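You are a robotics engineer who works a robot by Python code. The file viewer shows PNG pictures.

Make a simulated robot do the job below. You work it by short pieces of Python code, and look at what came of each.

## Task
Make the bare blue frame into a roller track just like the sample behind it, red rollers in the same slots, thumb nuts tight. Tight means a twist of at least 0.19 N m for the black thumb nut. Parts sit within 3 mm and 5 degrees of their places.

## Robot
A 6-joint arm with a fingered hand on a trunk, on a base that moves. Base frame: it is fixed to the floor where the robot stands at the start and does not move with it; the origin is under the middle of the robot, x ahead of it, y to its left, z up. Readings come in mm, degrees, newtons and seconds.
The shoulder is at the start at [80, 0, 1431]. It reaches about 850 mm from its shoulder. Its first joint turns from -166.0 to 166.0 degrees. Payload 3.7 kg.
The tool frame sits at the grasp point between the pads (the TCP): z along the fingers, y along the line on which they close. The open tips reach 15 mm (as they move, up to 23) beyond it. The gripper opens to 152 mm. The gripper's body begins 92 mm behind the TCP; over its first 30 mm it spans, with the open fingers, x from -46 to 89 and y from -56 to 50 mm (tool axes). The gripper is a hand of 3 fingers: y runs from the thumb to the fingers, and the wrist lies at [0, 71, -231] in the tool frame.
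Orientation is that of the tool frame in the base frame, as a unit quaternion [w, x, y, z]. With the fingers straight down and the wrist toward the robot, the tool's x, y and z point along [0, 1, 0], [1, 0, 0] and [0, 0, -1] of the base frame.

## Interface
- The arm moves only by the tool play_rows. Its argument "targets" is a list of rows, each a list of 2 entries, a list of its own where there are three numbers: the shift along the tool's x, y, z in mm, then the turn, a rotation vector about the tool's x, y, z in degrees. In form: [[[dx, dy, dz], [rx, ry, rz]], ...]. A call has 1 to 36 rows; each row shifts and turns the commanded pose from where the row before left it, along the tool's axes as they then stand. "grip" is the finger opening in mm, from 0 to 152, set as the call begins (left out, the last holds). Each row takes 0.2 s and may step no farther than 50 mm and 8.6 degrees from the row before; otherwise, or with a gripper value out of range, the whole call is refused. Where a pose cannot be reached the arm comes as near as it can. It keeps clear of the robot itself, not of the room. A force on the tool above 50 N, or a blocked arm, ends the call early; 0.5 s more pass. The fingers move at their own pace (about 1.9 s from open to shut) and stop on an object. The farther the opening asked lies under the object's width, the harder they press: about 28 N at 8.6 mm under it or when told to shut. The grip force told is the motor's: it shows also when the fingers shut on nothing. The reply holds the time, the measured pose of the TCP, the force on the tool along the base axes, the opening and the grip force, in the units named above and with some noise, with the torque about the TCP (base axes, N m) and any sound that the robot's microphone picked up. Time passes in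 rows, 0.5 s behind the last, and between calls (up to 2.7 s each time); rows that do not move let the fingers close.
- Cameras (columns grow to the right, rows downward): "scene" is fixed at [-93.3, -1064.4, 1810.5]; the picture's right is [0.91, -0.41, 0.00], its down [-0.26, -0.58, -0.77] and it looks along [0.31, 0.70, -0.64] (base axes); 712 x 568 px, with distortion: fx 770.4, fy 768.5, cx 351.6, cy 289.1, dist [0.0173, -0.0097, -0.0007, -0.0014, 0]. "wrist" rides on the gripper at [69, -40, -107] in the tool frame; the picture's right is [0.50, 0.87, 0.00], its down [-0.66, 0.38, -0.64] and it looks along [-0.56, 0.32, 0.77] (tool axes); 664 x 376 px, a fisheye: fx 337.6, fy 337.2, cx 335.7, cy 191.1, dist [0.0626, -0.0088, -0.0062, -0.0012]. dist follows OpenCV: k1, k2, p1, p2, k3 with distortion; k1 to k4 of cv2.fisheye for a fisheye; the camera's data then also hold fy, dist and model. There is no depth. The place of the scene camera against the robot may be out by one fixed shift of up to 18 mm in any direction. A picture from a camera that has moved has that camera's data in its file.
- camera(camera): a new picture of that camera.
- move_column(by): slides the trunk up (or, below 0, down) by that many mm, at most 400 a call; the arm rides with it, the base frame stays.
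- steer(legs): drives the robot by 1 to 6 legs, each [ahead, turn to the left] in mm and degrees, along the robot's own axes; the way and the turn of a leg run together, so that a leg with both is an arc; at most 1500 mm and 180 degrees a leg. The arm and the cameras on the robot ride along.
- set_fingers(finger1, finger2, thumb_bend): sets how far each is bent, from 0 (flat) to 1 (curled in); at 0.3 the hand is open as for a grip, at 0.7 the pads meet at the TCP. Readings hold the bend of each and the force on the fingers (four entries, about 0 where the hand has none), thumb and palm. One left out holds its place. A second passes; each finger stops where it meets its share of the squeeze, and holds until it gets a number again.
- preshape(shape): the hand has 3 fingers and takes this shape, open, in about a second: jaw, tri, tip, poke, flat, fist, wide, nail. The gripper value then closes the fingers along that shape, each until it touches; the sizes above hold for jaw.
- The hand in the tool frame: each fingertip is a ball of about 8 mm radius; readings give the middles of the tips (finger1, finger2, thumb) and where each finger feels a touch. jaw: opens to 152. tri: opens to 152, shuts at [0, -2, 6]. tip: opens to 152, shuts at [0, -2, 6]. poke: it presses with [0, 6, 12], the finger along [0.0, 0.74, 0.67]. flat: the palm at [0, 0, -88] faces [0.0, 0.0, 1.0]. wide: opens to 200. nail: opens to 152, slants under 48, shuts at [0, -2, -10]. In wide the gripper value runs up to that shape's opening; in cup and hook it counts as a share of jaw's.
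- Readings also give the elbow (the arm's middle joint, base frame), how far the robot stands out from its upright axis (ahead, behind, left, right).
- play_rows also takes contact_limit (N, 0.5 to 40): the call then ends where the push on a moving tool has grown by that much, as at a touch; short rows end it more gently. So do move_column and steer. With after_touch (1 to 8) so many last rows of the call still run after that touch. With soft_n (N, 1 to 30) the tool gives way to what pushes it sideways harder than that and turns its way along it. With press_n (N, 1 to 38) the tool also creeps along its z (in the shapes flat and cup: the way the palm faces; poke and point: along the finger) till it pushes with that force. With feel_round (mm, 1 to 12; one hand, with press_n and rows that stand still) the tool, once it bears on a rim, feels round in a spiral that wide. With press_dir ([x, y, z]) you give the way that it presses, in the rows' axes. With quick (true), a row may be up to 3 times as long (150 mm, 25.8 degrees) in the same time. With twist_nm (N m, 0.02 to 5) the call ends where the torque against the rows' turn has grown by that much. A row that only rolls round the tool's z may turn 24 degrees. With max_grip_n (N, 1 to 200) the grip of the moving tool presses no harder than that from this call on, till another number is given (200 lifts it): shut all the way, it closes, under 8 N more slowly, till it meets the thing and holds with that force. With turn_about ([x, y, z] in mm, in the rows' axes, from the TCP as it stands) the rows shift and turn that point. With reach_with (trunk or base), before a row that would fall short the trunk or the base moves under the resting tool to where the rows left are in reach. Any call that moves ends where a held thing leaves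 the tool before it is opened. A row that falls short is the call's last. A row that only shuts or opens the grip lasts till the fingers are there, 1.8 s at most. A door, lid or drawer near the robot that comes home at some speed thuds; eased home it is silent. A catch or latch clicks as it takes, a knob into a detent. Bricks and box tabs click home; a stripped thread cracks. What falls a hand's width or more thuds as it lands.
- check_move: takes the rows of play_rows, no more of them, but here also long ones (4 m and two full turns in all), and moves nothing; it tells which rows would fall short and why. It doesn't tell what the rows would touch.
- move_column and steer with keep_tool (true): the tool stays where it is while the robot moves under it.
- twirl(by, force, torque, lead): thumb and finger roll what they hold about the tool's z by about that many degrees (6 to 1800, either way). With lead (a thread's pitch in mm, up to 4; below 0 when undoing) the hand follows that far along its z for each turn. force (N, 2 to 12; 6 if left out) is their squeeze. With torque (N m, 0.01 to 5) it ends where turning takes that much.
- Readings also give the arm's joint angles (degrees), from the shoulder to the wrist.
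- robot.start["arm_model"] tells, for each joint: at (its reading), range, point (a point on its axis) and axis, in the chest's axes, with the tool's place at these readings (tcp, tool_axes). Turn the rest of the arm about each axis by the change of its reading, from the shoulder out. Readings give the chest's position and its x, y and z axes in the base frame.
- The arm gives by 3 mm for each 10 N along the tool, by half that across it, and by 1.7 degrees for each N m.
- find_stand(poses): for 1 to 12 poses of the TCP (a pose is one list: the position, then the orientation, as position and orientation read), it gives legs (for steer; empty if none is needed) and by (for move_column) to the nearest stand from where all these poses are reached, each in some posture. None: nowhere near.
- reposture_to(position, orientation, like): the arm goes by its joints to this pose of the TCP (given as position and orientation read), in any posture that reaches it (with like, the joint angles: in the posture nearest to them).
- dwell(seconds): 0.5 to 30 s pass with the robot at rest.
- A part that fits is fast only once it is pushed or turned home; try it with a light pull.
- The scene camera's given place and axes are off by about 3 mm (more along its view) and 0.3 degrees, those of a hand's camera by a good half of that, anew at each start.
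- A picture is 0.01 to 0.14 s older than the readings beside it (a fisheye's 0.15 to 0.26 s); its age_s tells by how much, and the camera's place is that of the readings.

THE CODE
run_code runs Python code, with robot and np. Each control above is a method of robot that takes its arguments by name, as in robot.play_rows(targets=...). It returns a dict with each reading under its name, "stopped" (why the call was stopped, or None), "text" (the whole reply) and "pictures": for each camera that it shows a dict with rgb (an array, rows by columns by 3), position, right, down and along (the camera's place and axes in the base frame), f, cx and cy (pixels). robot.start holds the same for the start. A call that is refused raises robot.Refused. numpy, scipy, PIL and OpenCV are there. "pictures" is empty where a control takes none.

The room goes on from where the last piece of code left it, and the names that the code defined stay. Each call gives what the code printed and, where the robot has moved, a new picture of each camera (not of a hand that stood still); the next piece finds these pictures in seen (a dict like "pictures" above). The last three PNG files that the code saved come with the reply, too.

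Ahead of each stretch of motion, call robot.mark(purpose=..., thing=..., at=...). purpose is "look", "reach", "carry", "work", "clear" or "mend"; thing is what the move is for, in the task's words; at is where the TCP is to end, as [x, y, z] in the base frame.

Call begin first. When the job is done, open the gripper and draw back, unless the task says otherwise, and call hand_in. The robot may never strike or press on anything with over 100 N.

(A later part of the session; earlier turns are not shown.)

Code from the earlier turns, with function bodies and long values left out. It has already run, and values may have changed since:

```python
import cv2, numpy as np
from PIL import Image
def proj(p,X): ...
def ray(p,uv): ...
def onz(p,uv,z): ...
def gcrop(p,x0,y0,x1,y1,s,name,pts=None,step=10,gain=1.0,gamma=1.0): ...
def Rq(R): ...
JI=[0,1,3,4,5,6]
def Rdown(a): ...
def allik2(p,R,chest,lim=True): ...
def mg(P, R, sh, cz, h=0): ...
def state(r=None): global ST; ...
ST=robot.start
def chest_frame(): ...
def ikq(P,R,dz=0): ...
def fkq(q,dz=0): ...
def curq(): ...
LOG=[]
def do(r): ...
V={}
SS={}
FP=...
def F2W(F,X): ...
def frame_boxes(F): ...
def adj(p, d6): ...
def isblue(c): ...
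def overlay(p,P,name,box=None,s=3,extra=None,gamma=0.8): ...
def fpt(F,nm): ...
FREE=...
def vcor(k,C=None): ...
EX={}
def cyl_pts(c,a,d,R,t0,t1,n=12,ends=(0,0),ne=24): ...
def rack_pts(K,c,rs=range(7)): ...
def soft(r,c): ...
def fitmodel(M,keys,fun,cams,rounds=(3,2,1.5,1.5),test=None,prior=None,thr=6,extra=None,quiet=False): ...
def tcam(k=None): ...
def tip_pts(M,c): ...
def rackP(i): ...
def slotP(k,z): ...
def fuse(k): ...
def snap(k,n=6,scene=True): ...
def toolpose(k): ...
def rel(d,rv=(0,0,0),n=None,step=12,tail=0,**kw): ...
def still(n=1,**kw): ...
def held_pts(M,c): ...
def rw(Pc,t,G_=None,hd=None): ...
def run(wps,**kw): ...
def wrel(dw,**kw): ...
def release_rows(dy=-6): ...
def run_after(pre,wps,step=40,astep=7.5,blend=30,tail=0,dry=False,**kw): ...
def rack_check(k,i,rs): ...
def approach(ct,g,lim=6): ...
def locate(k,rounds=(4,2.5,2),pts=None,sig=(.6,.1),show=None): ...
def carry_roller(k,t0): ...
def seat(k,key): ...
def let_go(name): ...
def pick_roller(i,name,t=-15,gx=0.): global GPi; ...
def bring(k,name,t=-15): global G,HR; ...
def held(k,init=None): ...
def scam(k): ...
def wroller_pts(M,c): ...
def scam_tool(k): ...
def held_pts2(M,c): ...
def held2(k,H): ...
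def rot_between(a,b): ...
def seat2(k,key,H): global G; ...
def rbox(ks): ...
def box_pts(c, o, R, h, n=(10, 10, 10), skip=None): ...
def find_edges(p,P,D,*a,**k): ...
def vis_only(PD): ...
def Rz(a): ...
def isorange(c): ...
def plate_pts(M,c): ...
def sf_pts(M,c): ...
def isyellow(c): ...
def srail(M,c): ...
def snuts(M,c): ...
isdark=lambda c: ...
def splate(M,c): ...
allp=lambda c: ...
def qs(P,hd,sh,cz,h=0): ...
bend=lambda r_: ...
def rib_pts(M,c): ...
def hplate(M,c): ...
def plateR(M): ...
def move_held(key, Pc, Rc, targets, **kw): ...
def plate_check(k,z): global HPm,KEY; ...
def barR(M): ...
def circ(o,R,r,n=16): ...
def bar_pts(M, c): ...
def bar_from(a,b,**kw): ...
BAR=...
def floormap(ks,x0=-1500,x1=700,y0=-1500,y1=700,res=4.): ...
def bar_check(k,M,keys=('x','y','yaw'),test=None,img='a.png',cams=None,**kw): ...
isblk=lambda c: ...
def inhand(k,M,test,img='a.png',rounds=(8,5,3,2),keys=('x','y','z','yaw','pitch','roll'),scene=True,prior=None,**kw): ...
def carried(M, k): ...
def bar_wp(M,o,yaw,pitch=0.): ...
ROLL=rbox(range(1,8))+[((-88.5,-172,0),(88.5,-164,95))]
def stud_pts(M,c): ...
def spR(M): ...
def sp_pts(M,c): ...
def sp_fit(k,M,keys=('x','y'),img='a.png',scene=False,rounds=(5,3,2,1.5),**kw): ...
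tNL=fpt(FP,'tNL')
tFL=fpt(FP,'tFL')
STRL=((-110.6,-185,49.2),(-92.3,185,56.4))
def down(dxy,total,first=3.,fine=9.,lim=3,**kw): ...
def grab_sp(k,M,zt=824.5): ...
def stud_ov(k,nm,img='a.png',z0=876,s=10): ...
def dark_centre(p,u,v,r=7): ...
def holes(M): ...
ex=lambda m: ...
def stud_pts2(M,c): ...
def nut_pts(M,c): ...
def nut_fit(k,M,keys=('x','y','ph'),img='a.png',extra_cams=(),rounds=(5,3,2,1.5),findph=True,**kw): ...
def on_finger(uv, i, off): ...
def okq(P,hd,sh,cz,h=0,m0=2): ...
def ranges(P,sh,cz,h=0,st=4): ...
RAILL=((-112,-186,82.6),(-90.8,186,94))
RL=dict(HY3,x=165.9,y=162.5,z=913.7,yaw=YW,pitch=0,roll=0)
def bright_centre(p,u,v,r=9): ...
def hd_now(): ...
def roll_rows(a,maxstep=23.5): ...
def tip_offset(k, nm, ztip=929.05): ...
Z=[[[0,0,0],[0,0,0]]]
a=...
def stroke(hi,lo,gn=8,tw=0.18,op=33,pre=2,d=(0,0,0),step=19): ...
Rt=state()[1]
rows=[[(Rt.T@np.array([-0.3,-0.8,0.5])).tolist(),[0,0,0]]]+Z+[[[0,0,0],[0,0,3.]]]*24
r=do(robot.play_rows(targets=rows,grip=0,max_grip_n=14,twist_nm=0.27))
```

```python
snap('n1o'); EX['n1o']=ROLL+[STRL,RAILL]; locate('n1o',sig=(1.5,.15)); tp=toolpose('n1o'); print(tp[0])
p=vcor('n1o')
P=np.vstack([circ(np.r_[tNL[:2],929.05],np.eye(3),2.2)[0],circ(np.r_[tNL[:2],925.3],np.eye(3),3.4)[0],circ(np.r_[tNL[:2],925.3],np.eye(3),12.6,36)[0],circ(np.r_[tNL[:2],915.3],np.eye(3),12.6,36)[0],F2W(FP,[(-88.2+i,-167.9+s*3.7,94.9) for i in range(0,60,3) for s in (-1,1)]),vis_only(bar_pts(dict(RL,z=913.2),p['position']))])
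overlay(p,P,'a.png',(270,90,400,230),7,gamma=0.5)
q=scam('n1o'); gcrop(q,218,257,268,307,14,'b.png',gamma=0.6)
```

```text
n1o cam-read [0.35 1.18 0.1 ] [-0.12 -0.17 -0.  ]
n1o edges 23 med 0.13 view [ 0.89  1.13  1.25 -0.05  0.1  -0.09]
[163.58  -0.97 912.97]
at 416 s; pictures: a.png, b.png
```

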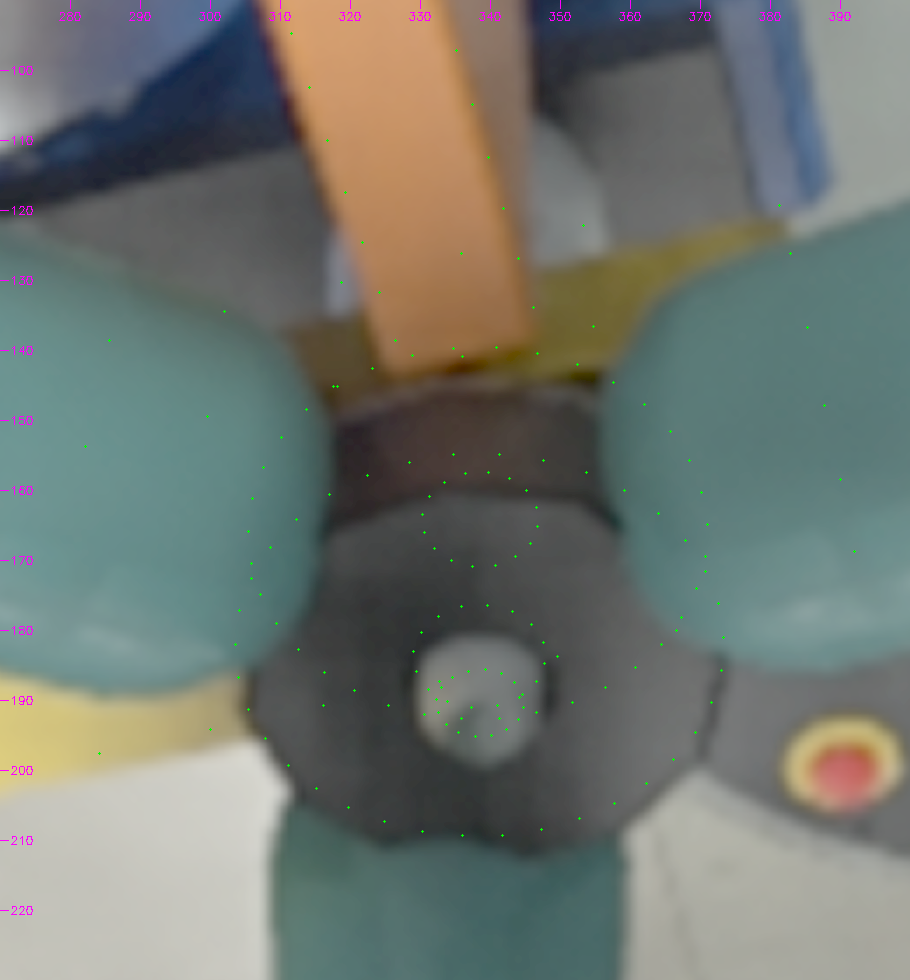

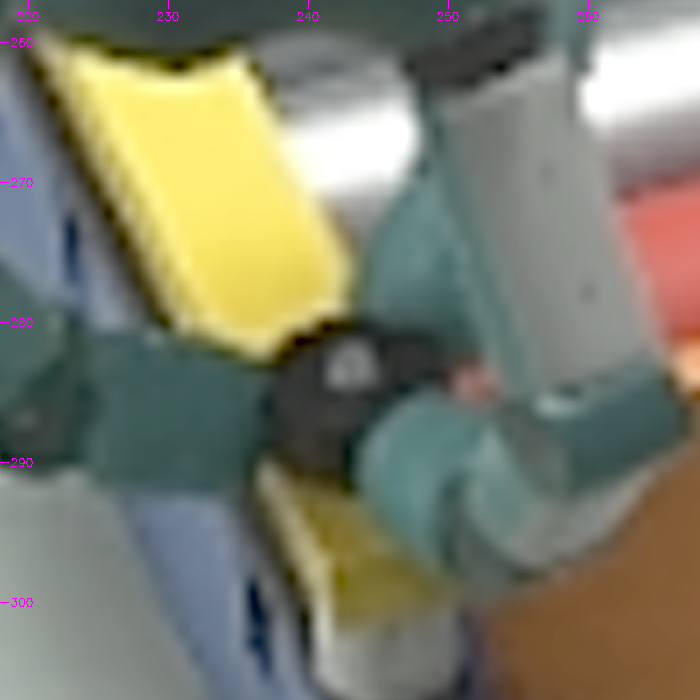

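```python
for l in LOG[-30:]:
    ex=[x for x in l['text'].split('\n') if 'sound' in x or 'heard' in x or 'crack' in x or 'click' in x or 'thud' in x]
    if ex: print(l['time_s'],ex)
print(set().union(*[set(l) for l in LOG]))
t=[]
for k,(u,v) in (('n1i',(337,202)),('n1k',(333,189)),('n1l',(335,188)),('n1m',(334,186)),('n1n',(337,189)),('n1o',(338,190))):
    t.append(gcrop(V[k],u-14,v-16,u+14,v+16,8,None,gamma=0.6,step=5))
Image.fromarray(np.hstack(t)).save('a.png')
```

```text
{'stops so far', 'stopped in row 14', 'joint angles', 'robot x, y, heading', 'trunk travel left (down, up)', 'mean force', 'position', 'stands out', 'elbow', 'stopped in row 8', 'finger forces', 'orientation', 'stopped in row 4', 'strokes', "joints allow a turn about the tool's z of", 'ft_force', 'fingertips', 'finger_force', 'stopped in row 5', 'stopped in row 15', 'moment', 'text', 'touch', 'stopped', 'stopped in row 2', 'chest position', 'stopped in row 3', 'fingers rolled', 'stopped in row 6', 'chest axes', 'gripper_width', 'shape', 'bend', 'time_s', 'stopped in leg 2'}
at 416 s; pictures: a.png
```

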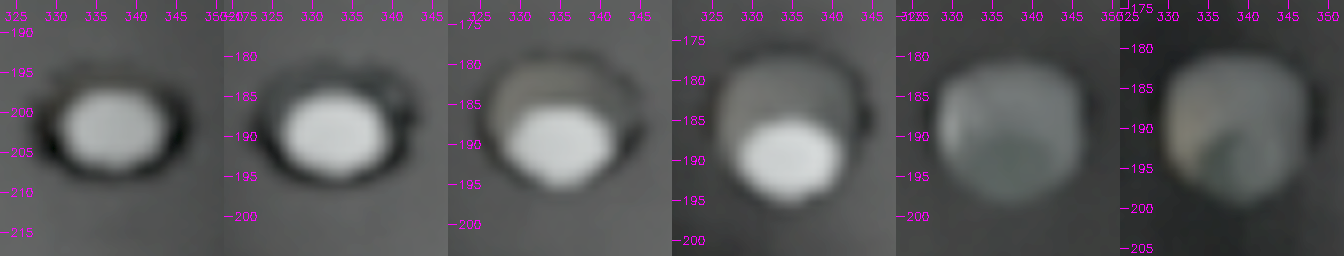

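```python
for i in range(5):
    r=stroke(270,207,d=(0.3,-1.2,0.3) if i==0 else (0,0,0),gn=10,step=16)
    if r['stopped'] or abs(r['moment'][2])>0.09: break
snap('n1p',scene=False)
gcrop(vcor('n1p'),260,110,410,240,6,'a.png',gamma=0.55)
```

```text
t 420.7 [166.2, -0.4, 914.4] -> [164.8, -2.5, 913.8] hd 207.1 F [0.1, -3.8, 0.2] M [0.03, 0.05, 0.15] w 21.4 [8.3, 8.4, 4.9] None
n1p cam-read [-0.48 -1.24 -0.6 ] [-0.18 -0.01 -0.08]
at 421 s; pictures: scene, wrist, a.png
```

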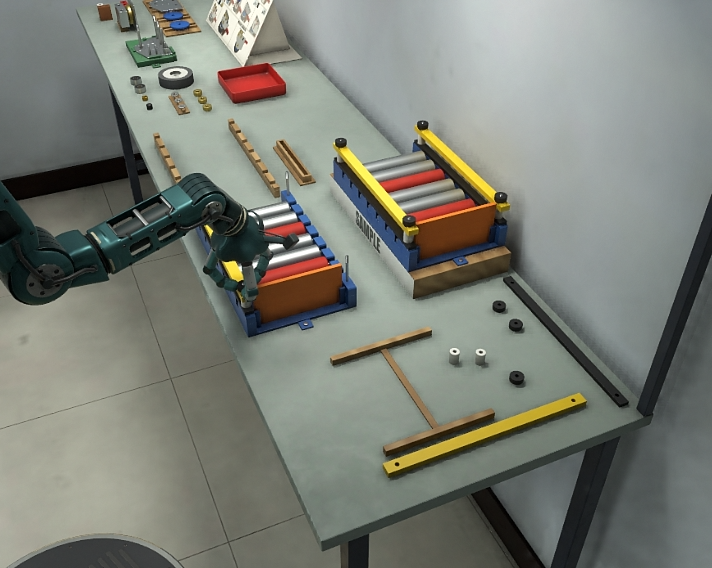

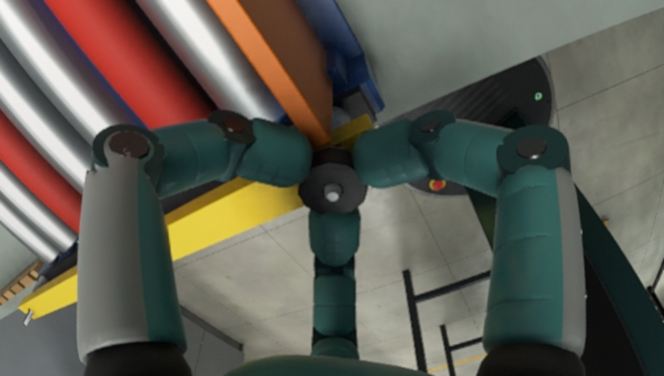

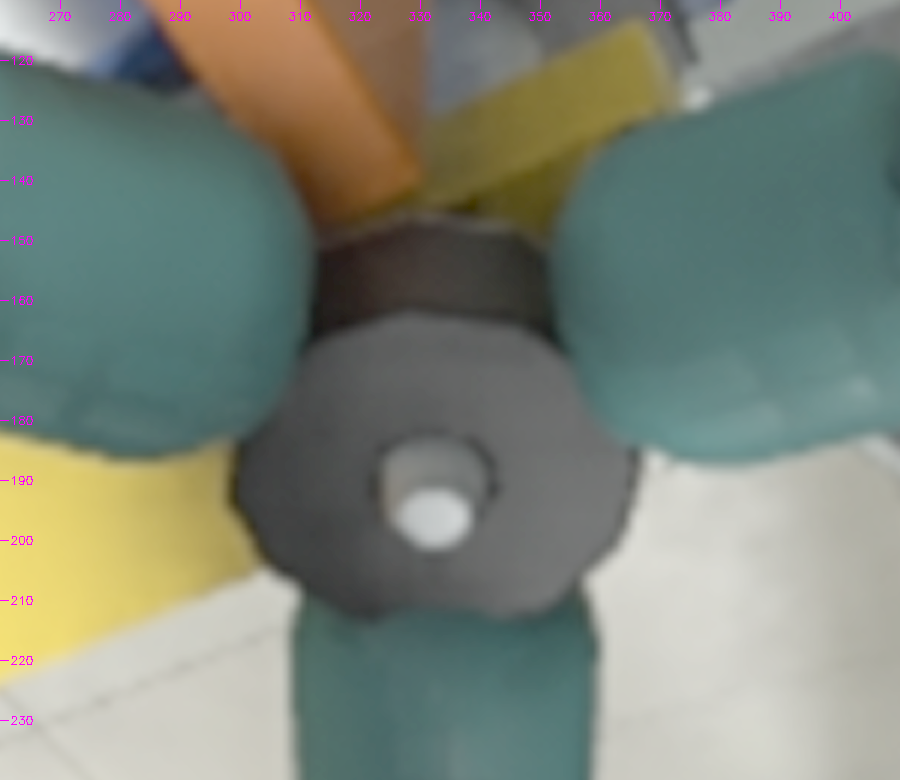

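```python
a=266-hd_now()
r=do(robot.play_rows(targets=Z+[[(state()[1].T@np.array([-0.7,-1.2,0])).tolist(),[0,0,-8]]]+roll_rows(-a+8),grip=33))
r=do(robot.play_rows(targets=Z*3,grip=0,max_grip_n=16)); print(r['fingertips'],r['touch'])
snap('n1q',scene=False)
r=do(robot.play_rows(targets=[[[0,0,0],[0,0,2.5]]]*22,twist_nm=0.27)); print(r['fingertips'],r['touch'])
snap('n1r',scene=False)
Image.fromarray(np.hstack([gcrop(V[k],280,120,390,230,6,None,gamma=0.55) for k in ('n1q','n1r')])).save('a.png')
```

```text
t 423.0 stop None | p [164.8, -2.9, 914.0] hd -93.67 z [-0.002, 0.0, -1.0] | F [0.5, 0.1, -0.2] M [-0.01, 0.0, -0.01] | w 32.1 gf 0.0 [0.0, 0.1, 0.0, 0.0, 0.0, 0.0] | cz 1474.3
t 424.8 stop None | p [164.8, -2.8, 914.1] hd -93.78 z [-0.002, 0.0, -1.0] | F [-0.8, -0.4, 0.0] M [0.04, -0.01, 0.0] | w 21.2 gf 10.7 [9.4, 8.2, 0.0, 0.0, 7.9, 0.0] | cz 1474.3
[[14.1, 9.4, -10.6], [-14.7, 8.6, -11.5], [0.2, -18.8, -10.3]] [[10.7, 5.6, -10.5], [-9.6, 6.9, -11.3], [1.6, -13.6, -10.7]]
n1q cam-read [-0.39  0.92 -0.44] [ 0.03 -0.04  0.07]
t 430.5 stop stopped in row 19: the torque grew by the amount asked; the commanded pose is now the measured one | p [164.6, -3.6, 913.9] hd -136.52 z [0.001, -0.003, -1.0] | F [1.7, -1.6, 0.6] M [0.01, 0.05, 0.19] | w 19.9 gf 16.1 [13.9, 15.3, 0.0, 0.0, 10.7, 0.0] | cz 1474.3
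[[14.0, 8.1, -11.1], [-14.9, 8.8, -9.3], [-0.2, -18.1, -11.5]] [[9.8, 6.8, -11.1], [-10.7, 6.0, -10.0], [-1.1, -12.6, -11.2]]
n1r cam-read [ 0.91  0.82 -0.29] [-0.06 -0.   -0.06]
at 431 s; pictures: scene, wrist, a.png
```

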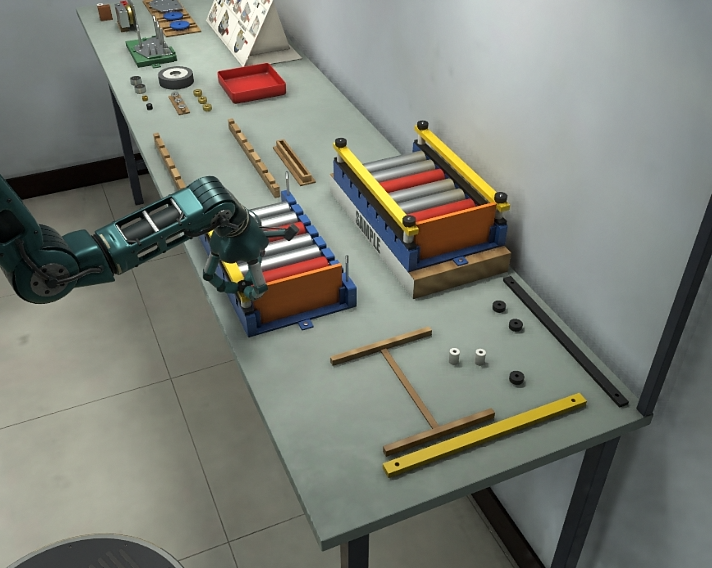

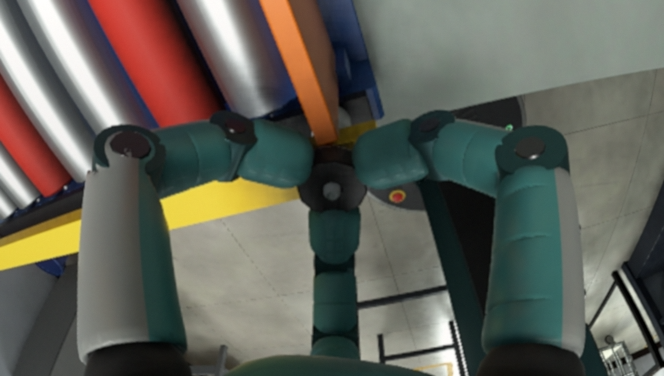

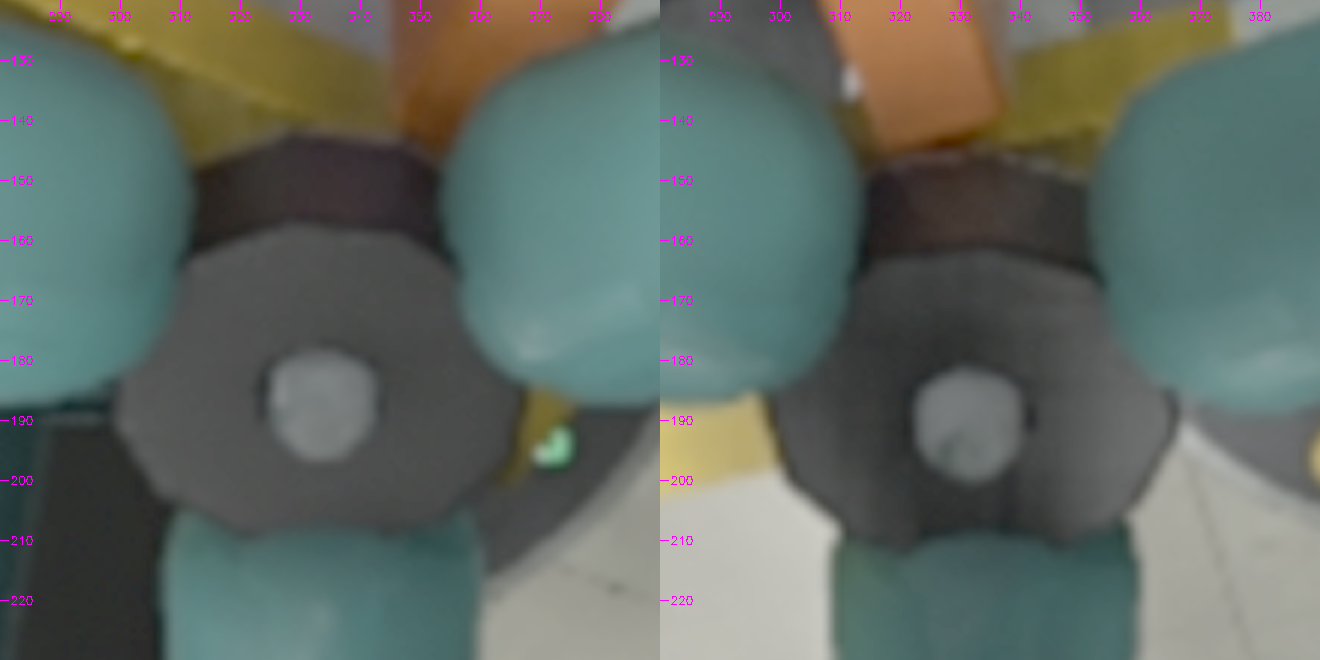

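```python
r=do(robot.play_rows(targets=[[[0,0,0],[0,0,2.]]]*3+Z*2)); print(r['text'].split('gripper_width')[0])
ms=[robot.camera(camera='wrist').get('moment') for i in range(3)]; print(ms)
```

```text
t 432.0 stop None | p [164.6, -3.5, 914.0] hd -142.57 z [-0.003, -0.001, -1.0] | F [-0.8, -1.7, 0.4] M [0.0, 0.01, 0.24] | w 20.5 gf 15.6 [11.5, 14.9, 0.0, 0.1, 11.2, 0.0] | cz 1474.3
time_s: 432.0
position: [164.6, -3.5, 914.0]
orientation: [0.001, 0.897, -0.443, -0.001]
ft_force: [-0.8, -1.7, 0.4]
mean force: [-0.14, -1.56, 0.32]
moment: [0.0, 0.01, 0.24]

[None, None, None]
at 432 s; pictures: scene, wrist
```

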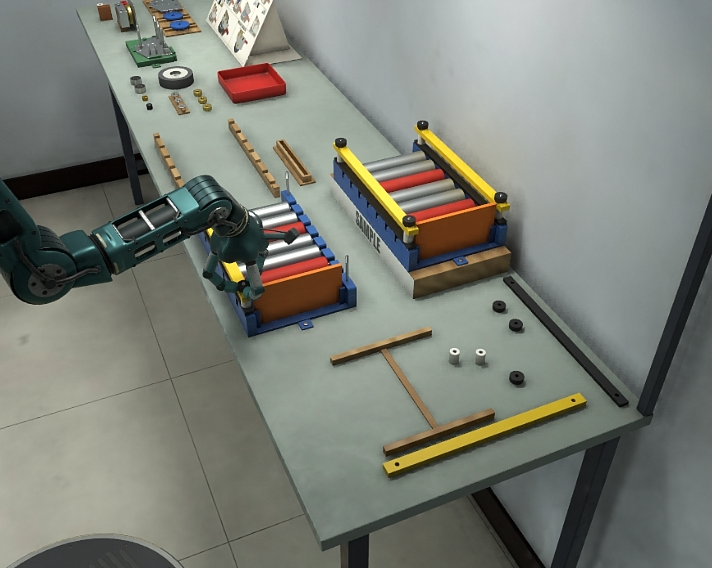

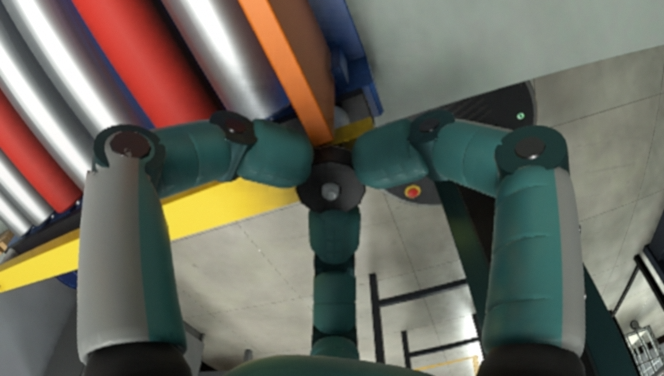

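```python
ks=['n1c','n1d','n1e','n1f','n1h','n1i','n1o','y1d','y1c']
A=np.mean([SS[k]['rgb'].astype(float) for k in ks],0); qa=dict(scam('n1o'),rgb=A.round().astype(np.uint8))
gcrop(qa,440,240,712,568,4,'a.png',gamma=0.7,step=20)
gcrop(qa,440,470,600,568,8,'b.png',gamma=0.45,step=10)
```

```text
at 432 s; pictures: a.png, b.png
```

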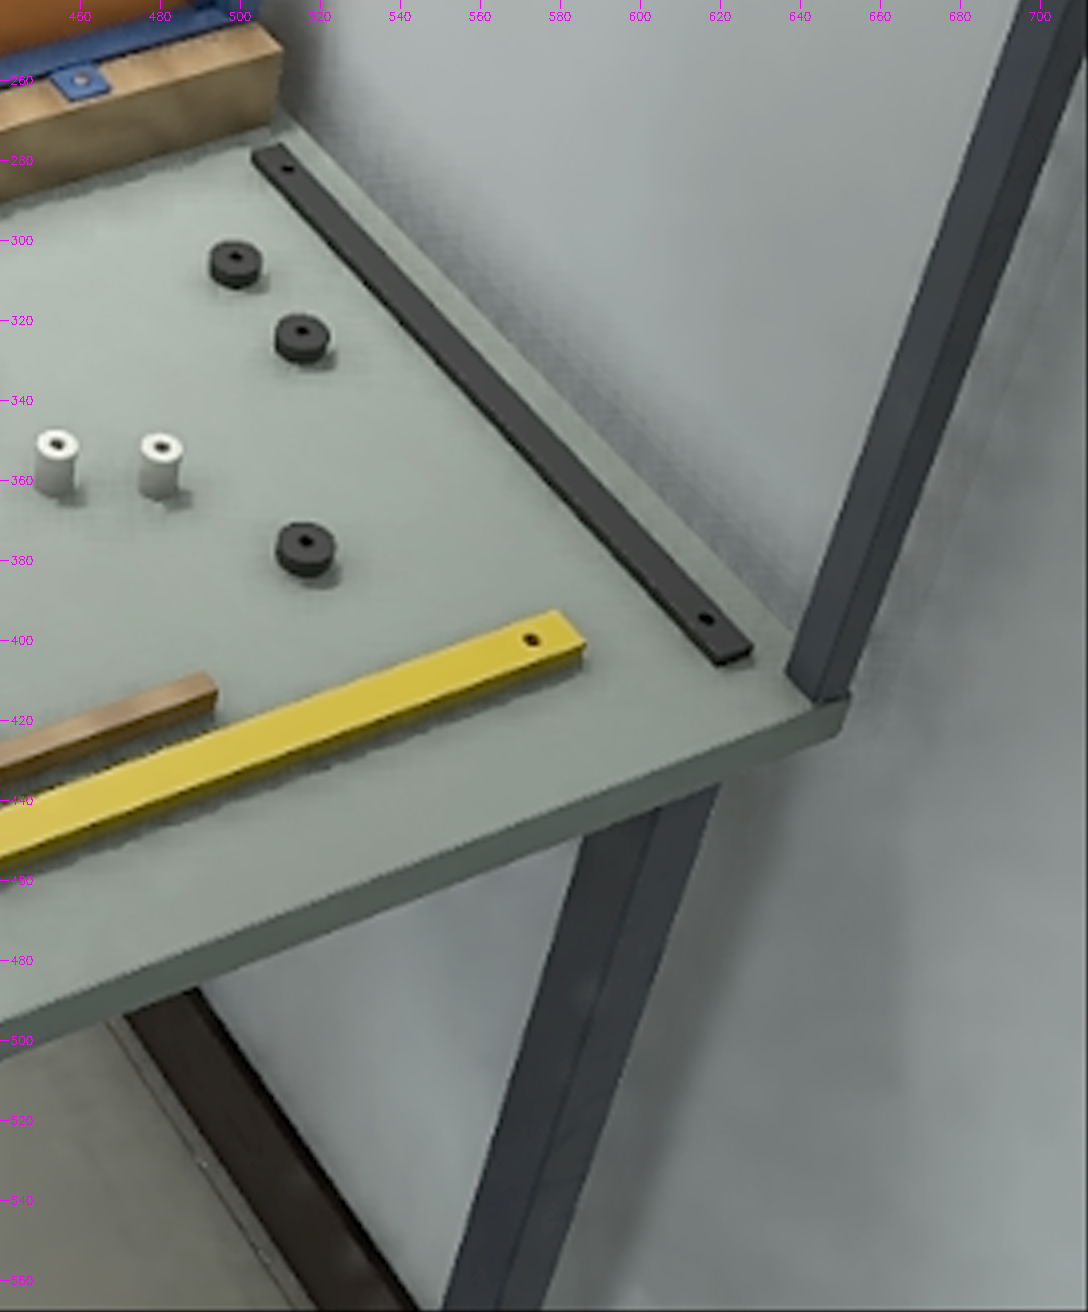

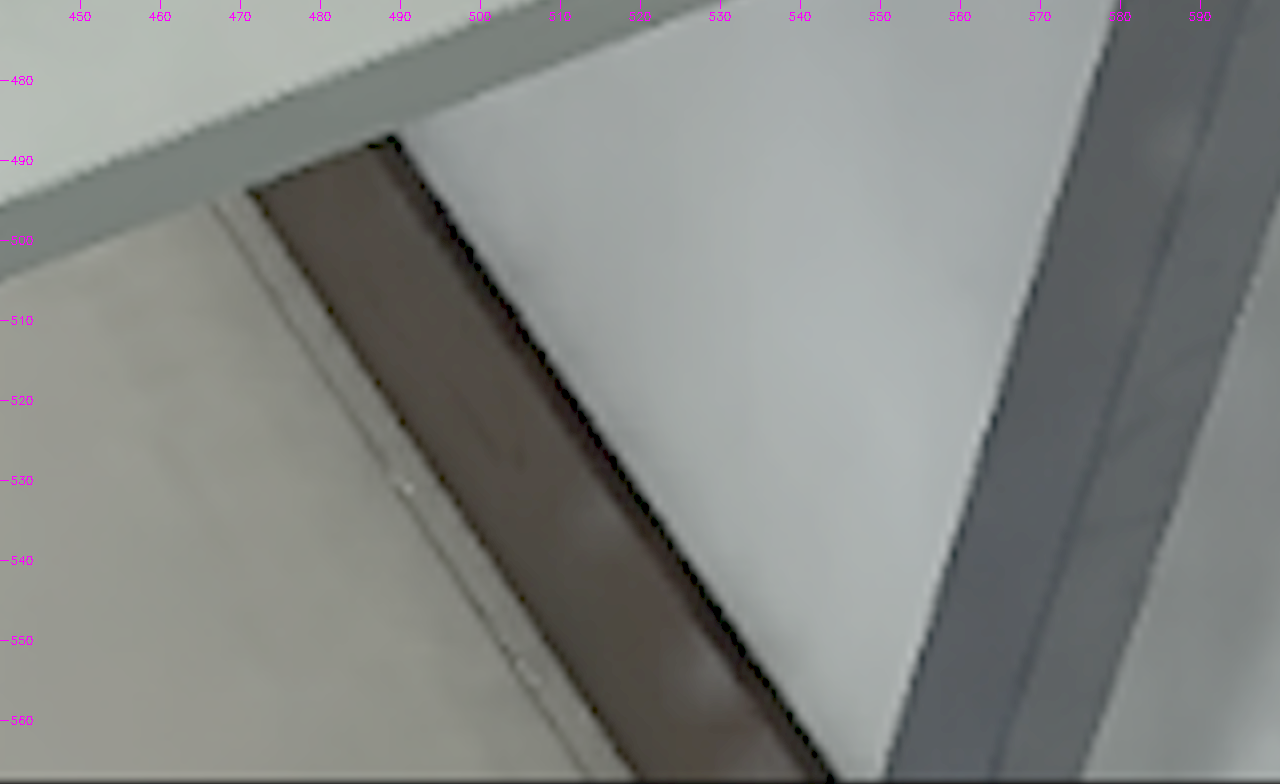

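```python
q=qa
print('board foot',onz(q,[(471,494),(519.5,567)],0).round(1))
print('table back',onz(q,[(516,271.5),(560,318),(600,360),(637,399),(652,414)],820).round(1))
# board top: front edge on the plane x=foot, back edge at that height
def onx(p,uv,x):
    v=ray(p,uv); o=np.array(p['position']); return o+v*((x-o[0])/v[:,0])[:,None]
xf=onz(q,[(471,494),(519.5,567)],0)[:,0].mean(); T=onx(q,[(486.3,488),(541,567)],xf); print(T.round(1)); print('wall',onz(q,[(489.8,487.5),(545,567)],T[:,2].mean()).round(1))
print('post',onz(q,[(636.5,408),(644.5,415.5),(652,413.5)],820).round(1))
for n,uv in (('n2',(498.8,304.2)),('n3',(515.4,322.6)),('n4',(516.3,375.3))):
    FREE[n]=onz(q,[dark_centre(q,*uv,2)],832)[0]; print(n,FREE[n])
print('n1',onz(q,[(391.06,414.09)],832))
print({k:round(v,2) for k,v in BAR['b2'].items() if not k.startswith('_')})
```

```text
board foot [[ 730.1  -31.3    0. ]
 [ 727.5 -272.9    0. ]]
table back [[ 720.9  -67.9  820. ]
 [ 716.7 -224.   820. ]
 [ 713.8 -347.5  820. ]
 [ 711.1 -449.6  820. ]
 [ 711.3 -486.6  820. ]]
[[ 728.8  -90.9  103.8]
 [ 728.8 -337.8   99.9]]
wall [[ 739.   -92.3  101.9]
 [ 736.7 -342.6  101.9]]
post [[ 696.6 -465.4  820. ]
 [ 697.6 -484.   820. ]
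 [ 712.1 -485.7  820. ]]
n2 [ 623.74 -152.16  832.  ]
n3 [ 622.74 -210.26  832.  ]
n4 [ 547.35 -326.31  832.  ]
n1 [[ 307.8  -315.42  832.  ]]
{'x': 684.41, 'y': -266.02, 'z': 826.5, 'yaw': 88.67, 'pitch': np.float64(-0.0), 'roll': 0.0, 'hs': 165.49, 'rh': 3.15, 'hl': 185.55, 'hw': 9.15, 't': 6.8}
at 432 s; pictures: none, as the robot has not moved
```

```python
tNR=fpt(FP,'tNR'); tFR=fpt(FP,'tFR'); WR=(tNR+tFR)[:2]/2; print(WR)
hb=np.array([np.cos(np.radians(22.5)),np.sin(np.radians(22.5))]); sh0=np.array([-309.1,-153.6])+80*hb
def bestcz(P,hd,s,h,need=12):
    for cz in range(1478,1050,-10):
        m,q=mg(P,Rdown(hd),s,cz,h)
        if m>need: return cz,q.round(0).astype(int).tolist()
    return None
for a in (345,365,385):
    s=sh0+a*hb; print('ahead',a,s.round(0))
    for n,P,hd in (('b2',(670,-266,818),118.7),('s3',(472.5,-239,824),120),('s4',(512.7,-260.5,824),120),('y2',(436.5,-428,818),89),('n2',(623.7,-152,818),120),('n3',(622.7,-210,818),120),('n4',(547,-326,818),110)):
        print('   ',n,bestcz(P,hd,s,22.5))
    for n,P,hd in (('WRhi',(WR[0]+8,WR[1],940),119.3),('WRlo',(WR[0]+8,WR[1],868),119.3),('WRy',(WR[0]-8,WR[1],945),179.3)):
        m,q=mg(P,Rdown(hd),s,1478,22.5); print('   ',n,round(m),q.round(0))
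    for n,t in (('NR',tNR),('FR',tFR),('FL',tFL)): print('   ',n,ranges((t[0],t[1],915),s,1478,22.5),ranges((t[0],t[1],945),s,1478,22.5))
```

```text
[368.68 159.85]
ahead 345 [84.  9.]
    b2 (1138, [44, 67, 33, -26, -69, -137])
    s3 (1478, [50, 23, 47, -33, -39, -128])
    s4 (1448, [50, 32, 37, -33, -39, -128])
    y2 (1358, [68, 43, 35, -34, -54, -120])
    n2 (1348, [34, 44, 36, -35, -57, -118])
    n3 (1328, [40, 47, 34, -32, -54, -125])
    n4 (1348, [54, 44, 36, -31, -51, -128])
    WRhi 8 [ -17.    6.   97.  -41. -107.  -91.]
    WRlo 20 [-17.   7.  81. -39. -95. -81.]
    WRy 29 [ -14.   -7.  113.  -24.  -74. -143.]
    NR [(76, 168, 92), (184, 276, 92)] [(88, 168, 80), (188, 268, 80)]
    FR [(88, 220, 132), (236, 4, 128)] [(112, 216, 104), (236, 340, 104)]
    FL [(152, 248, 96), (264, 0, 96)] [(160, 244, 84), (264, 352, 88)]
ahead 365 [102.  17.]
    b2 (1198, [45, 60, 35, -27, -65, -136])
    s3 (1478, [53, 20, 52, -30, -40, -132])
    s4 (1468, [52, 32, 33, -35, -34, -126])
    y2 (1368, [71, 42, 36, -34, -52, -122])
    n2 (1378, [35, 42, 34, -37, -53, -116])
    n3 (1358, [41, 45, 32, -33, -50, -123])
    n4 (1368, [56, 42, 35, -31, -48, -128])
    WRhi 7 [ -18.    3.  101.  -42. -108.  -91.]
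    WRlo 19 [-18.   3.  85. -39. -96. -81.]
    WRy 30 [ -15.  -10.  116.  -24.  -74. -142.]
    NR [(76, 168, 92), (184, 272, 88)] [(84, 168, 84), (184, 264, 80)]
    FR [(104, 220, 116), (240, 352, 112)] [(120, 220, 100), (240, 336, 96)]
    FL [(156, 248, 92), (268, 0, 92)] [(164, 248, 84), (268, 352, 84)]
ahead 385 [121.  24.]
    b2 (1248, [46, 56, 33, -27, -59, -135])
    s3 (1478, [55, 17, 56, -27, -40, -137])
    s4 (1478, [55, 30, 34, -34, -32, -128])
    y2 (1378, [73, 41, 36, -33, -49, -123])
    n2 (1398, [36, 38, 36, -37, -51, -116])
    n3 (1378, [43, 42, 35, -33, -48, -124])
    n4 (1388, [58, 41, 33, -32, -44, -128])
    WRhi 6 [ -19.   -0.  105.  -42. -109.  -90.]
    WRlo 18 [-19.   0.  89. -39. -97. -80.]
    WRy 28 [ -16.  -13.  119.  -25.  -74. -141.]
    NR [(76, 164, 88), (180, 272, 92)] [(84, 164, 80), (180, 260, 80)]
    FR [(112, 220, 108), (240, 348, 108)] [(124, 220, 96), (240, 336, 96)]
    FL [(160, 252, 92), (268, 4, 96)] [(168, 252, 84), (272, 356, 84)]
at 432 s; pictures: none, as the robot has not moved
```

```python
p,R=state()
robot.mark(purpose='clear',thing='black thumb nut',at=[170,-20,1020])
r=still(2,grip=40)
r=run([((p[0],p[1],960),R),((172,-30,1020),Rdown(222))],blend=20,step=40,grip=48)
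Pt=np.array([650-385*hb[0],-266-385*hb[1],1080]); Rb=Rdown(118.7); qq=ikq(Pt,Rb); print(Pt,qq.round(1),Rq(Rb))
```

```text
t 433.8 stop None | p [165.1, -2.1, 914.7] hd -142.87 z [-0.002, -0.004, -1.0] | F [-0.5, 0.8, -0.5] M [0.03, 0.01, -0.01] | w 39.2 gf 0.0 [0.0, 0.1, 0.0, 0.0, 0.0, 0.1] | cz 1474.3
rows 5 audit (18.0, 8.0, 1144)
t 435.3 stop None | p [170.9, -32.5, 1019.1] hd -138.16 z [0.003, -0.003, -1.0] | F [0.3, -0.2, -0.4] M [0.0, 0.0, 0.01] | w 48.2 gf 0.0 [0.0, 0.0, 0.0, 0.0, 0.0, 0.0] | cz 1474.3
[ 294.31 -413.33 1080.  ] [  47.2   50.4   53.   -23.8  -71.  -142.3] [0.0, -0.24784454431599978, 0.968799815159352, 0.0]
at 435 s; pictures: scene, wrist
```

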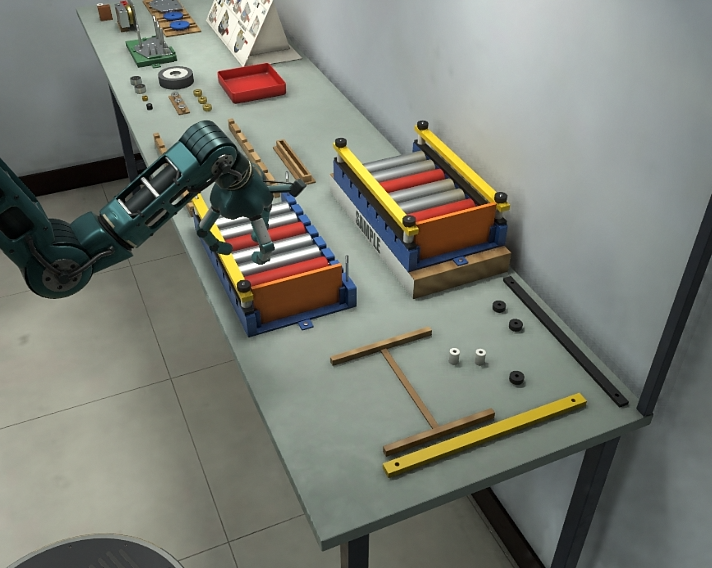

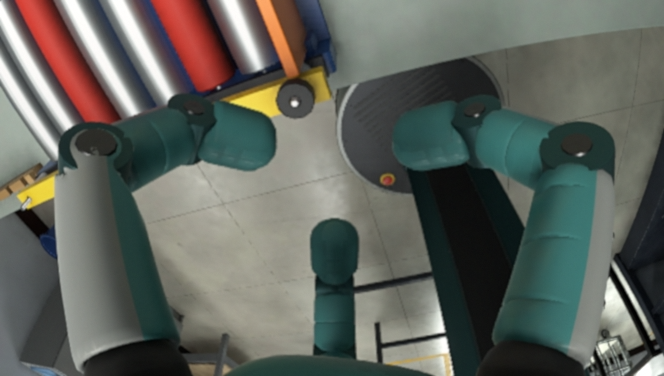

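```python
q0=curq(); print(q0)
lo=1e9
for f in np.linspace(0,1,11):
    P_,R_,J_=fkq(q0+(qq-q0)*f); lo=min(lo,P_[2]); print(P_.round(0),R_[:,2].round(2))
assert lo>1000
robot.mark(purpose='reach',thing='far black strip',at=[668,-266,826])
r=do(robot.reposture_to(position=Pt.round(1).tolist(),orientation=Rq(Rb),like=[float(x) for x in (qq[0],qq[1],0,qq[2],qq[3],qq[4],qq[5])])); print(r['joint angles'])
```

```text
[ 15.4  13.1 106.9  21.6 -85.7 149.9]
[  95.  290. 1117.] [ 0.  0. -1.]
[ 105.  296. 1134.] [-0.11  0.22 -0.97]
[ 101.  288. 1160.] [-0.3   0.35 -0.89]
[  89.  260. 1193.] [-0.53  0.37 -0.77]
[  76.  212. 1229.] [-0.74  0.26 -0.62]
[  69.  146. 1267.] [-0.88  0.05 -0.47]
[  74.   70. 1304.] [-0.92 -0.22 -0.33]
[  93.   -9. 1337.] [-0.83 -0.51 -0.21]
[ 124.  -83. 1364.] [-0.63 -0.76 -0.14]
[ 163. -143. 1381.] [-0.36 -0.92 -0.15]
[ 199. -187. 1386.] [-0.08 -0.97 -0.23]
t 441.6 stop None | p [294.7, -412.6, 1080.3] hd -241.04 z [0.001, -0.004, -1.0] | F [0.7, -0.6, -0.3] M [0.03, -0.01, 0.0] | w 48.2 gf 0.1 [0.1, 0.0, 0.1, 0.0, 0.0, 0.0] | cz 1474.3
[47.2, 50.1, 0.0, 53.9, -23.8, -71.3, -142.8]
at 442 s; pictures: scene, wrist
```

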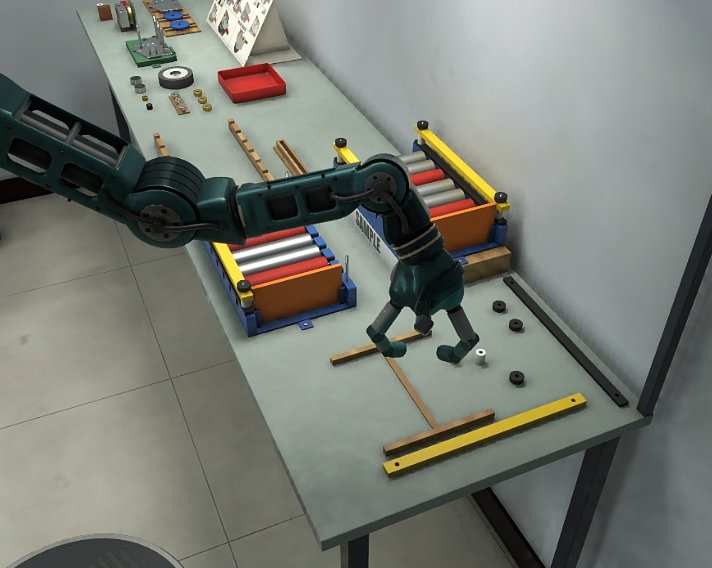

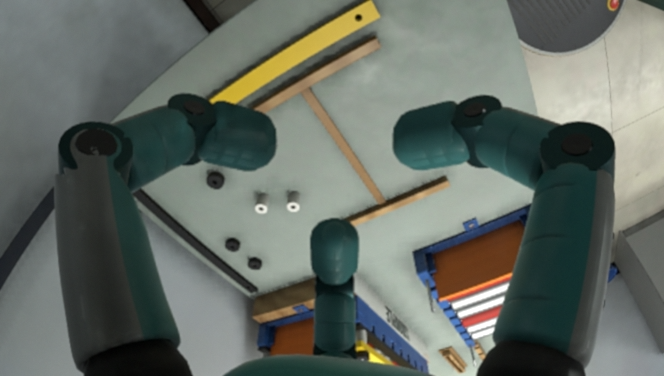

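```python
snap('w1')
r=do(robot.steer(legs=[[385,0]])); print(r['robot x, y, heading'])
assert r['stopped'] is None
r=do(robot.move_column(by=-205))
snap('b2a')
gcrop(vcor('b2a'),0,0,664,376,2,'a.png',gamma=0.6,step=20)
```

```text
w1 cam-read [ 0.34 -0.62  0.24] [ 0.01 -0.06 -0.02]
t 444.5 stop None | p [648.4, -268.3, 1080.6] hd -241.29 z [0.0, 0.0, -1.0] | F [-0.4, 0.2, 0.0] M [-0.02, -0.04, -0.04] | w 48.2 gf 0.1 [0.1, 0.0, 0.1, 0.1, 0.1, 0.0] | cz 1475.1
[44.4, -5.8, 22.3]
t 447.4 stop None | p [647.9, -267.7, 877.0] hd -241.29 z [0.002, -0.001, -1.0] | F [0.0, 0.4, -0.5] M [0.02, 0.0, -0.02] | w 48.2 gf 0.1 [0.0, 0.0, 0.0, 0.0, 0.1, 0.1] | cz 1268.3
b2a cam-read [ 0.28 -1.36 -1.46] [-0.16 -0.1   0.04]
at 447 s; pictures: scene, wrist, a.png
```

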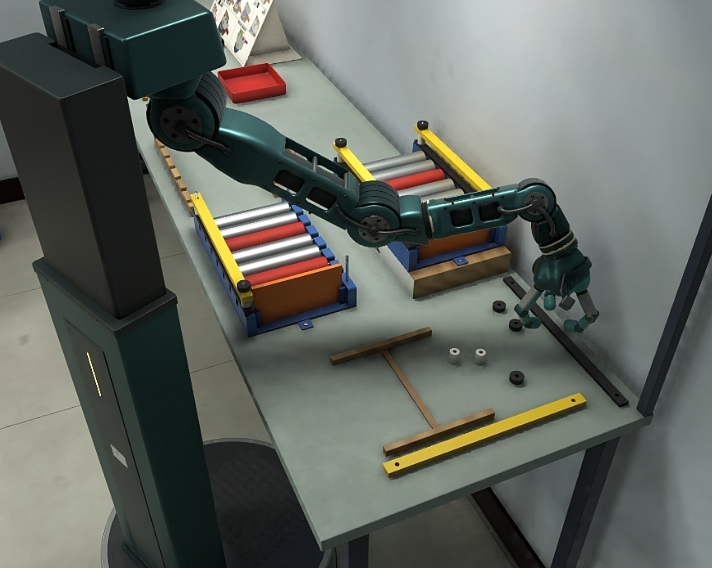

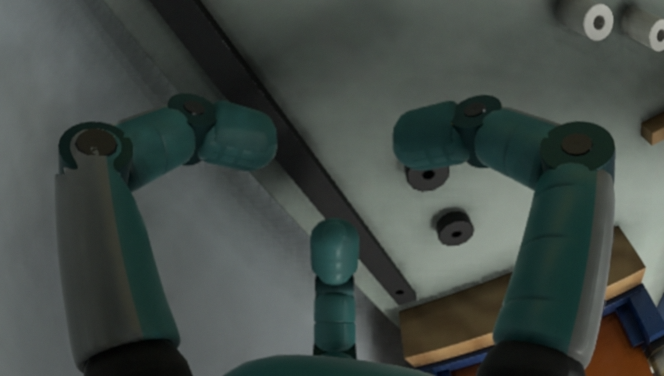

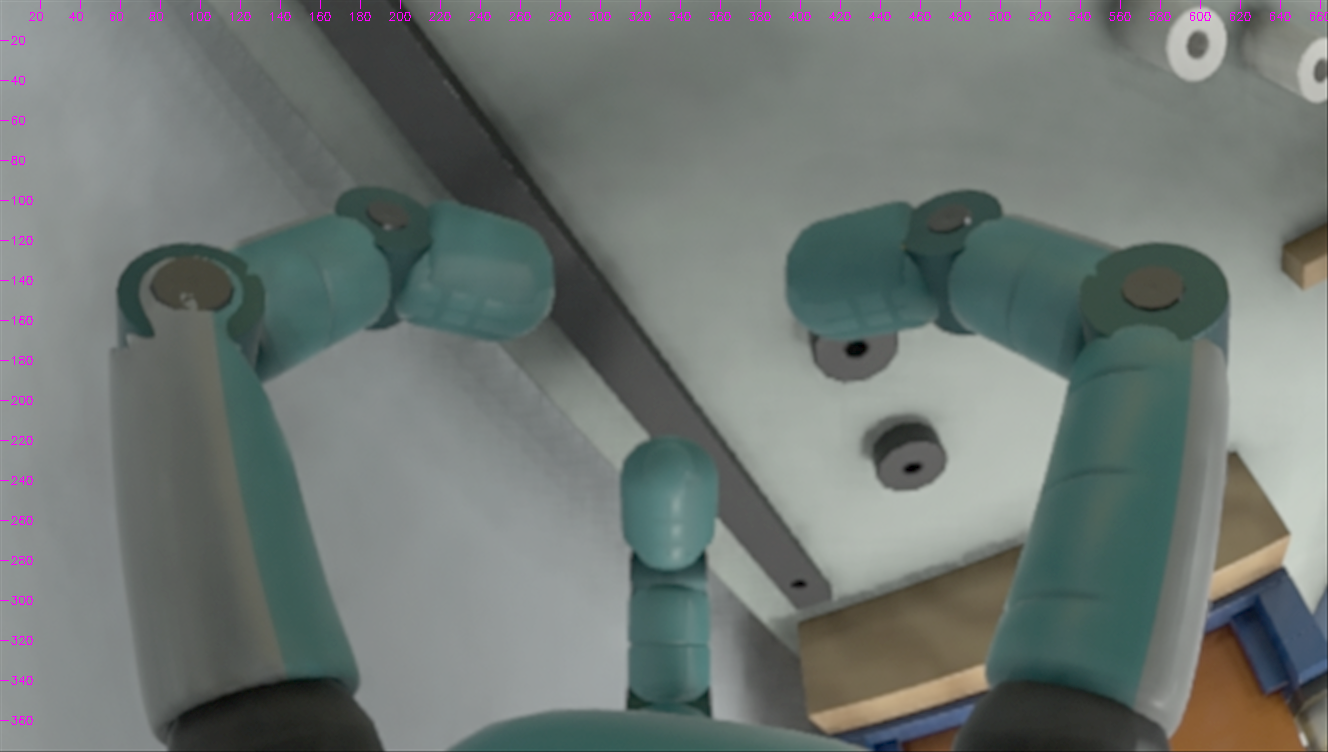

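```python
print(ST['elbow'],ST['joint angles'])
sh=tuple(np.array([44.4,-5.8])+80*np.array([np.cos(np.radians(22.3)),np.sin(np.radians(22.3))])); print(sh)
B2=bar_check('b2a',BAR['b2'],keys=('x','y','yaw'),test=isblk,rounds=(5,3,2,2))
p=vcor('b2a'); print(onz(p,[dark_centre(p,399.5,291.5,4)],826.6),holes(B2),toolpose('b2a')[0])
for n,uv in (('n2',(456,233.6)),('n3',(428.3,174)),('s4',(598.6,22.3))): print(n,onz(p,[dark_centre(p,*uv,6)],832.2 if n[0]=='n' else 844.6),FREE[n])
for cz in (1268,1250,1235): print(cz,mg((669,-266,823),Rdown(118.7),sh,cz,22.3),mg((670,-266,817),Rdown(118.7),sh,cz,22.3)[0])
```

```text
[373.4, -97.9, 1080.1] [47.3, 50.3, 0.0, 53.7, -23.7, -71.4, -142.6]
(np.float64(118.41677747086257), np.float64(24.556492762320406))
 n 105 med 0.12;
{'x': (683.88, 0.04), 'y': (-262.37, 0.22), 'yaw': (88.48, 0.03)}
[[688.03 -97.06 826.6 ]] [[ 679.5  -427.81  826.5 ]
 [ 688.27  -96.94  826.5 ]] [ 648.04 -268.38  876.27]
n2 [[ 622.95 -149.26  832.2 ]] [ 623.74 -152.16  832.  ]
n3 [[ 621.79 -208.25  832.2 ]] [ 622.74 -210.26  832.  ]
s4 [[ 512.45 -258.01  844.6 ]] [ 512.74 -260.51  844.18]
1268 (17.695377980472102, array([ 46.16,  -5.3 , 129.3 , -53.15, -51.86,  34.96])) -99
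1250 (8.970971264466925, array([ 46.16,  -7.47, 138.03, -49.21, -55.62,  28.3 ])) 12.443173972526154
1235 (4.243071032323684, array([ 46.16,  -8.15, 142.76, -47.12, -58.11,  24.49])) 6.833503589698381
at 447 s; pictures: a.png
```

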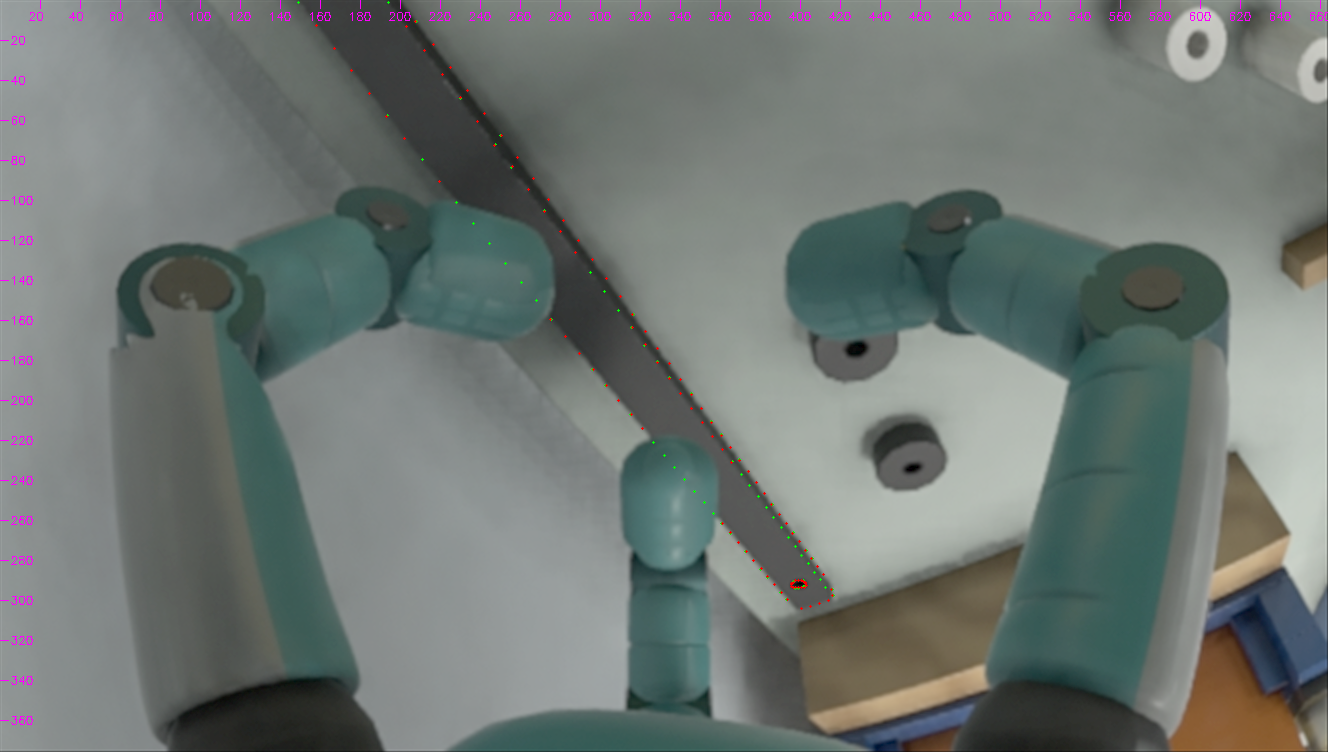

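```python
def ikq(P,R,dz=0):
    c,A=chest_frame(); c=c+np.array([0,0,dz]); j=np.array(ST['joint angles'])[[0,1,3,4,5,6]]
    s=[q for q in allik2(A.T@(np.array(P,float)-c),A.T@R,[0,0,0],lim=False) if q[4]<0 and q[5]*j[5]>0]
    return min(s,key=lambda q:np.abs(q-j).sum()) if s else None
for dz in (0,-20,-35,-50):
    print(dz,[None if q is None else q.round(0).tolist() for q in (ikq((668,-263,823),Rdown(118.5),dz),ikq((670,-263,817),Rdown(118.5),dz))])
```

```text
0 [None, None]
-20 [None, None]
-35 [None, None]
-50 [None, None]
at 447 s; pictures: none, as the robot has not moved
```

```python
q0=np.array(robot.start['arm_model']['at'],float)[JI]
print(fkq(curq())[0],ST['position'],ikq(*state()),curq())
for dz in (0,-20,-35,-50):
    print(dz,[None if q is None else q.round(0).tolist() for q in (ikq((668,-263,823),Rdown(118.5),dz),ikq((670,-263,817),Rdown(118.5),dz))])
print(np.median([1]),tNR,FP['vs'])
```

```text
[ 648.47 -267.41  876.02] [647.9, -267.7, 877.0] [  47.34   50.19   54.12  -23.65  -71.62 -142.79] [  47.3   50.3   53.7  -23.7  -71.4 -142.6]
0 [[46.0, 58.0, 26.0, -29.0, -54.0, -131.0], None]
-20 [[46.0, 56.0, 35.0, -27.0, -60.0, -135.0], [46.0, 57.0, 31.0, -28.0, -58.0, -133.0]]
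-35 [[46.0, 55.0, 39.0, -26.0, -64.0, -137.0], [46.0, 56.0, 36.0, -27.0, -62.0, -136.0]]
-50 [[46.0, 55.0, 43.0, -25.0, -67.0, -139.0], [46.0, 56.0, 40.0, -26.0, -65.0, -138.0]]
1.0 [366.54  -5.24 929.05] 165.1
at 447 s; pictures: none, as the robot has not moved
```

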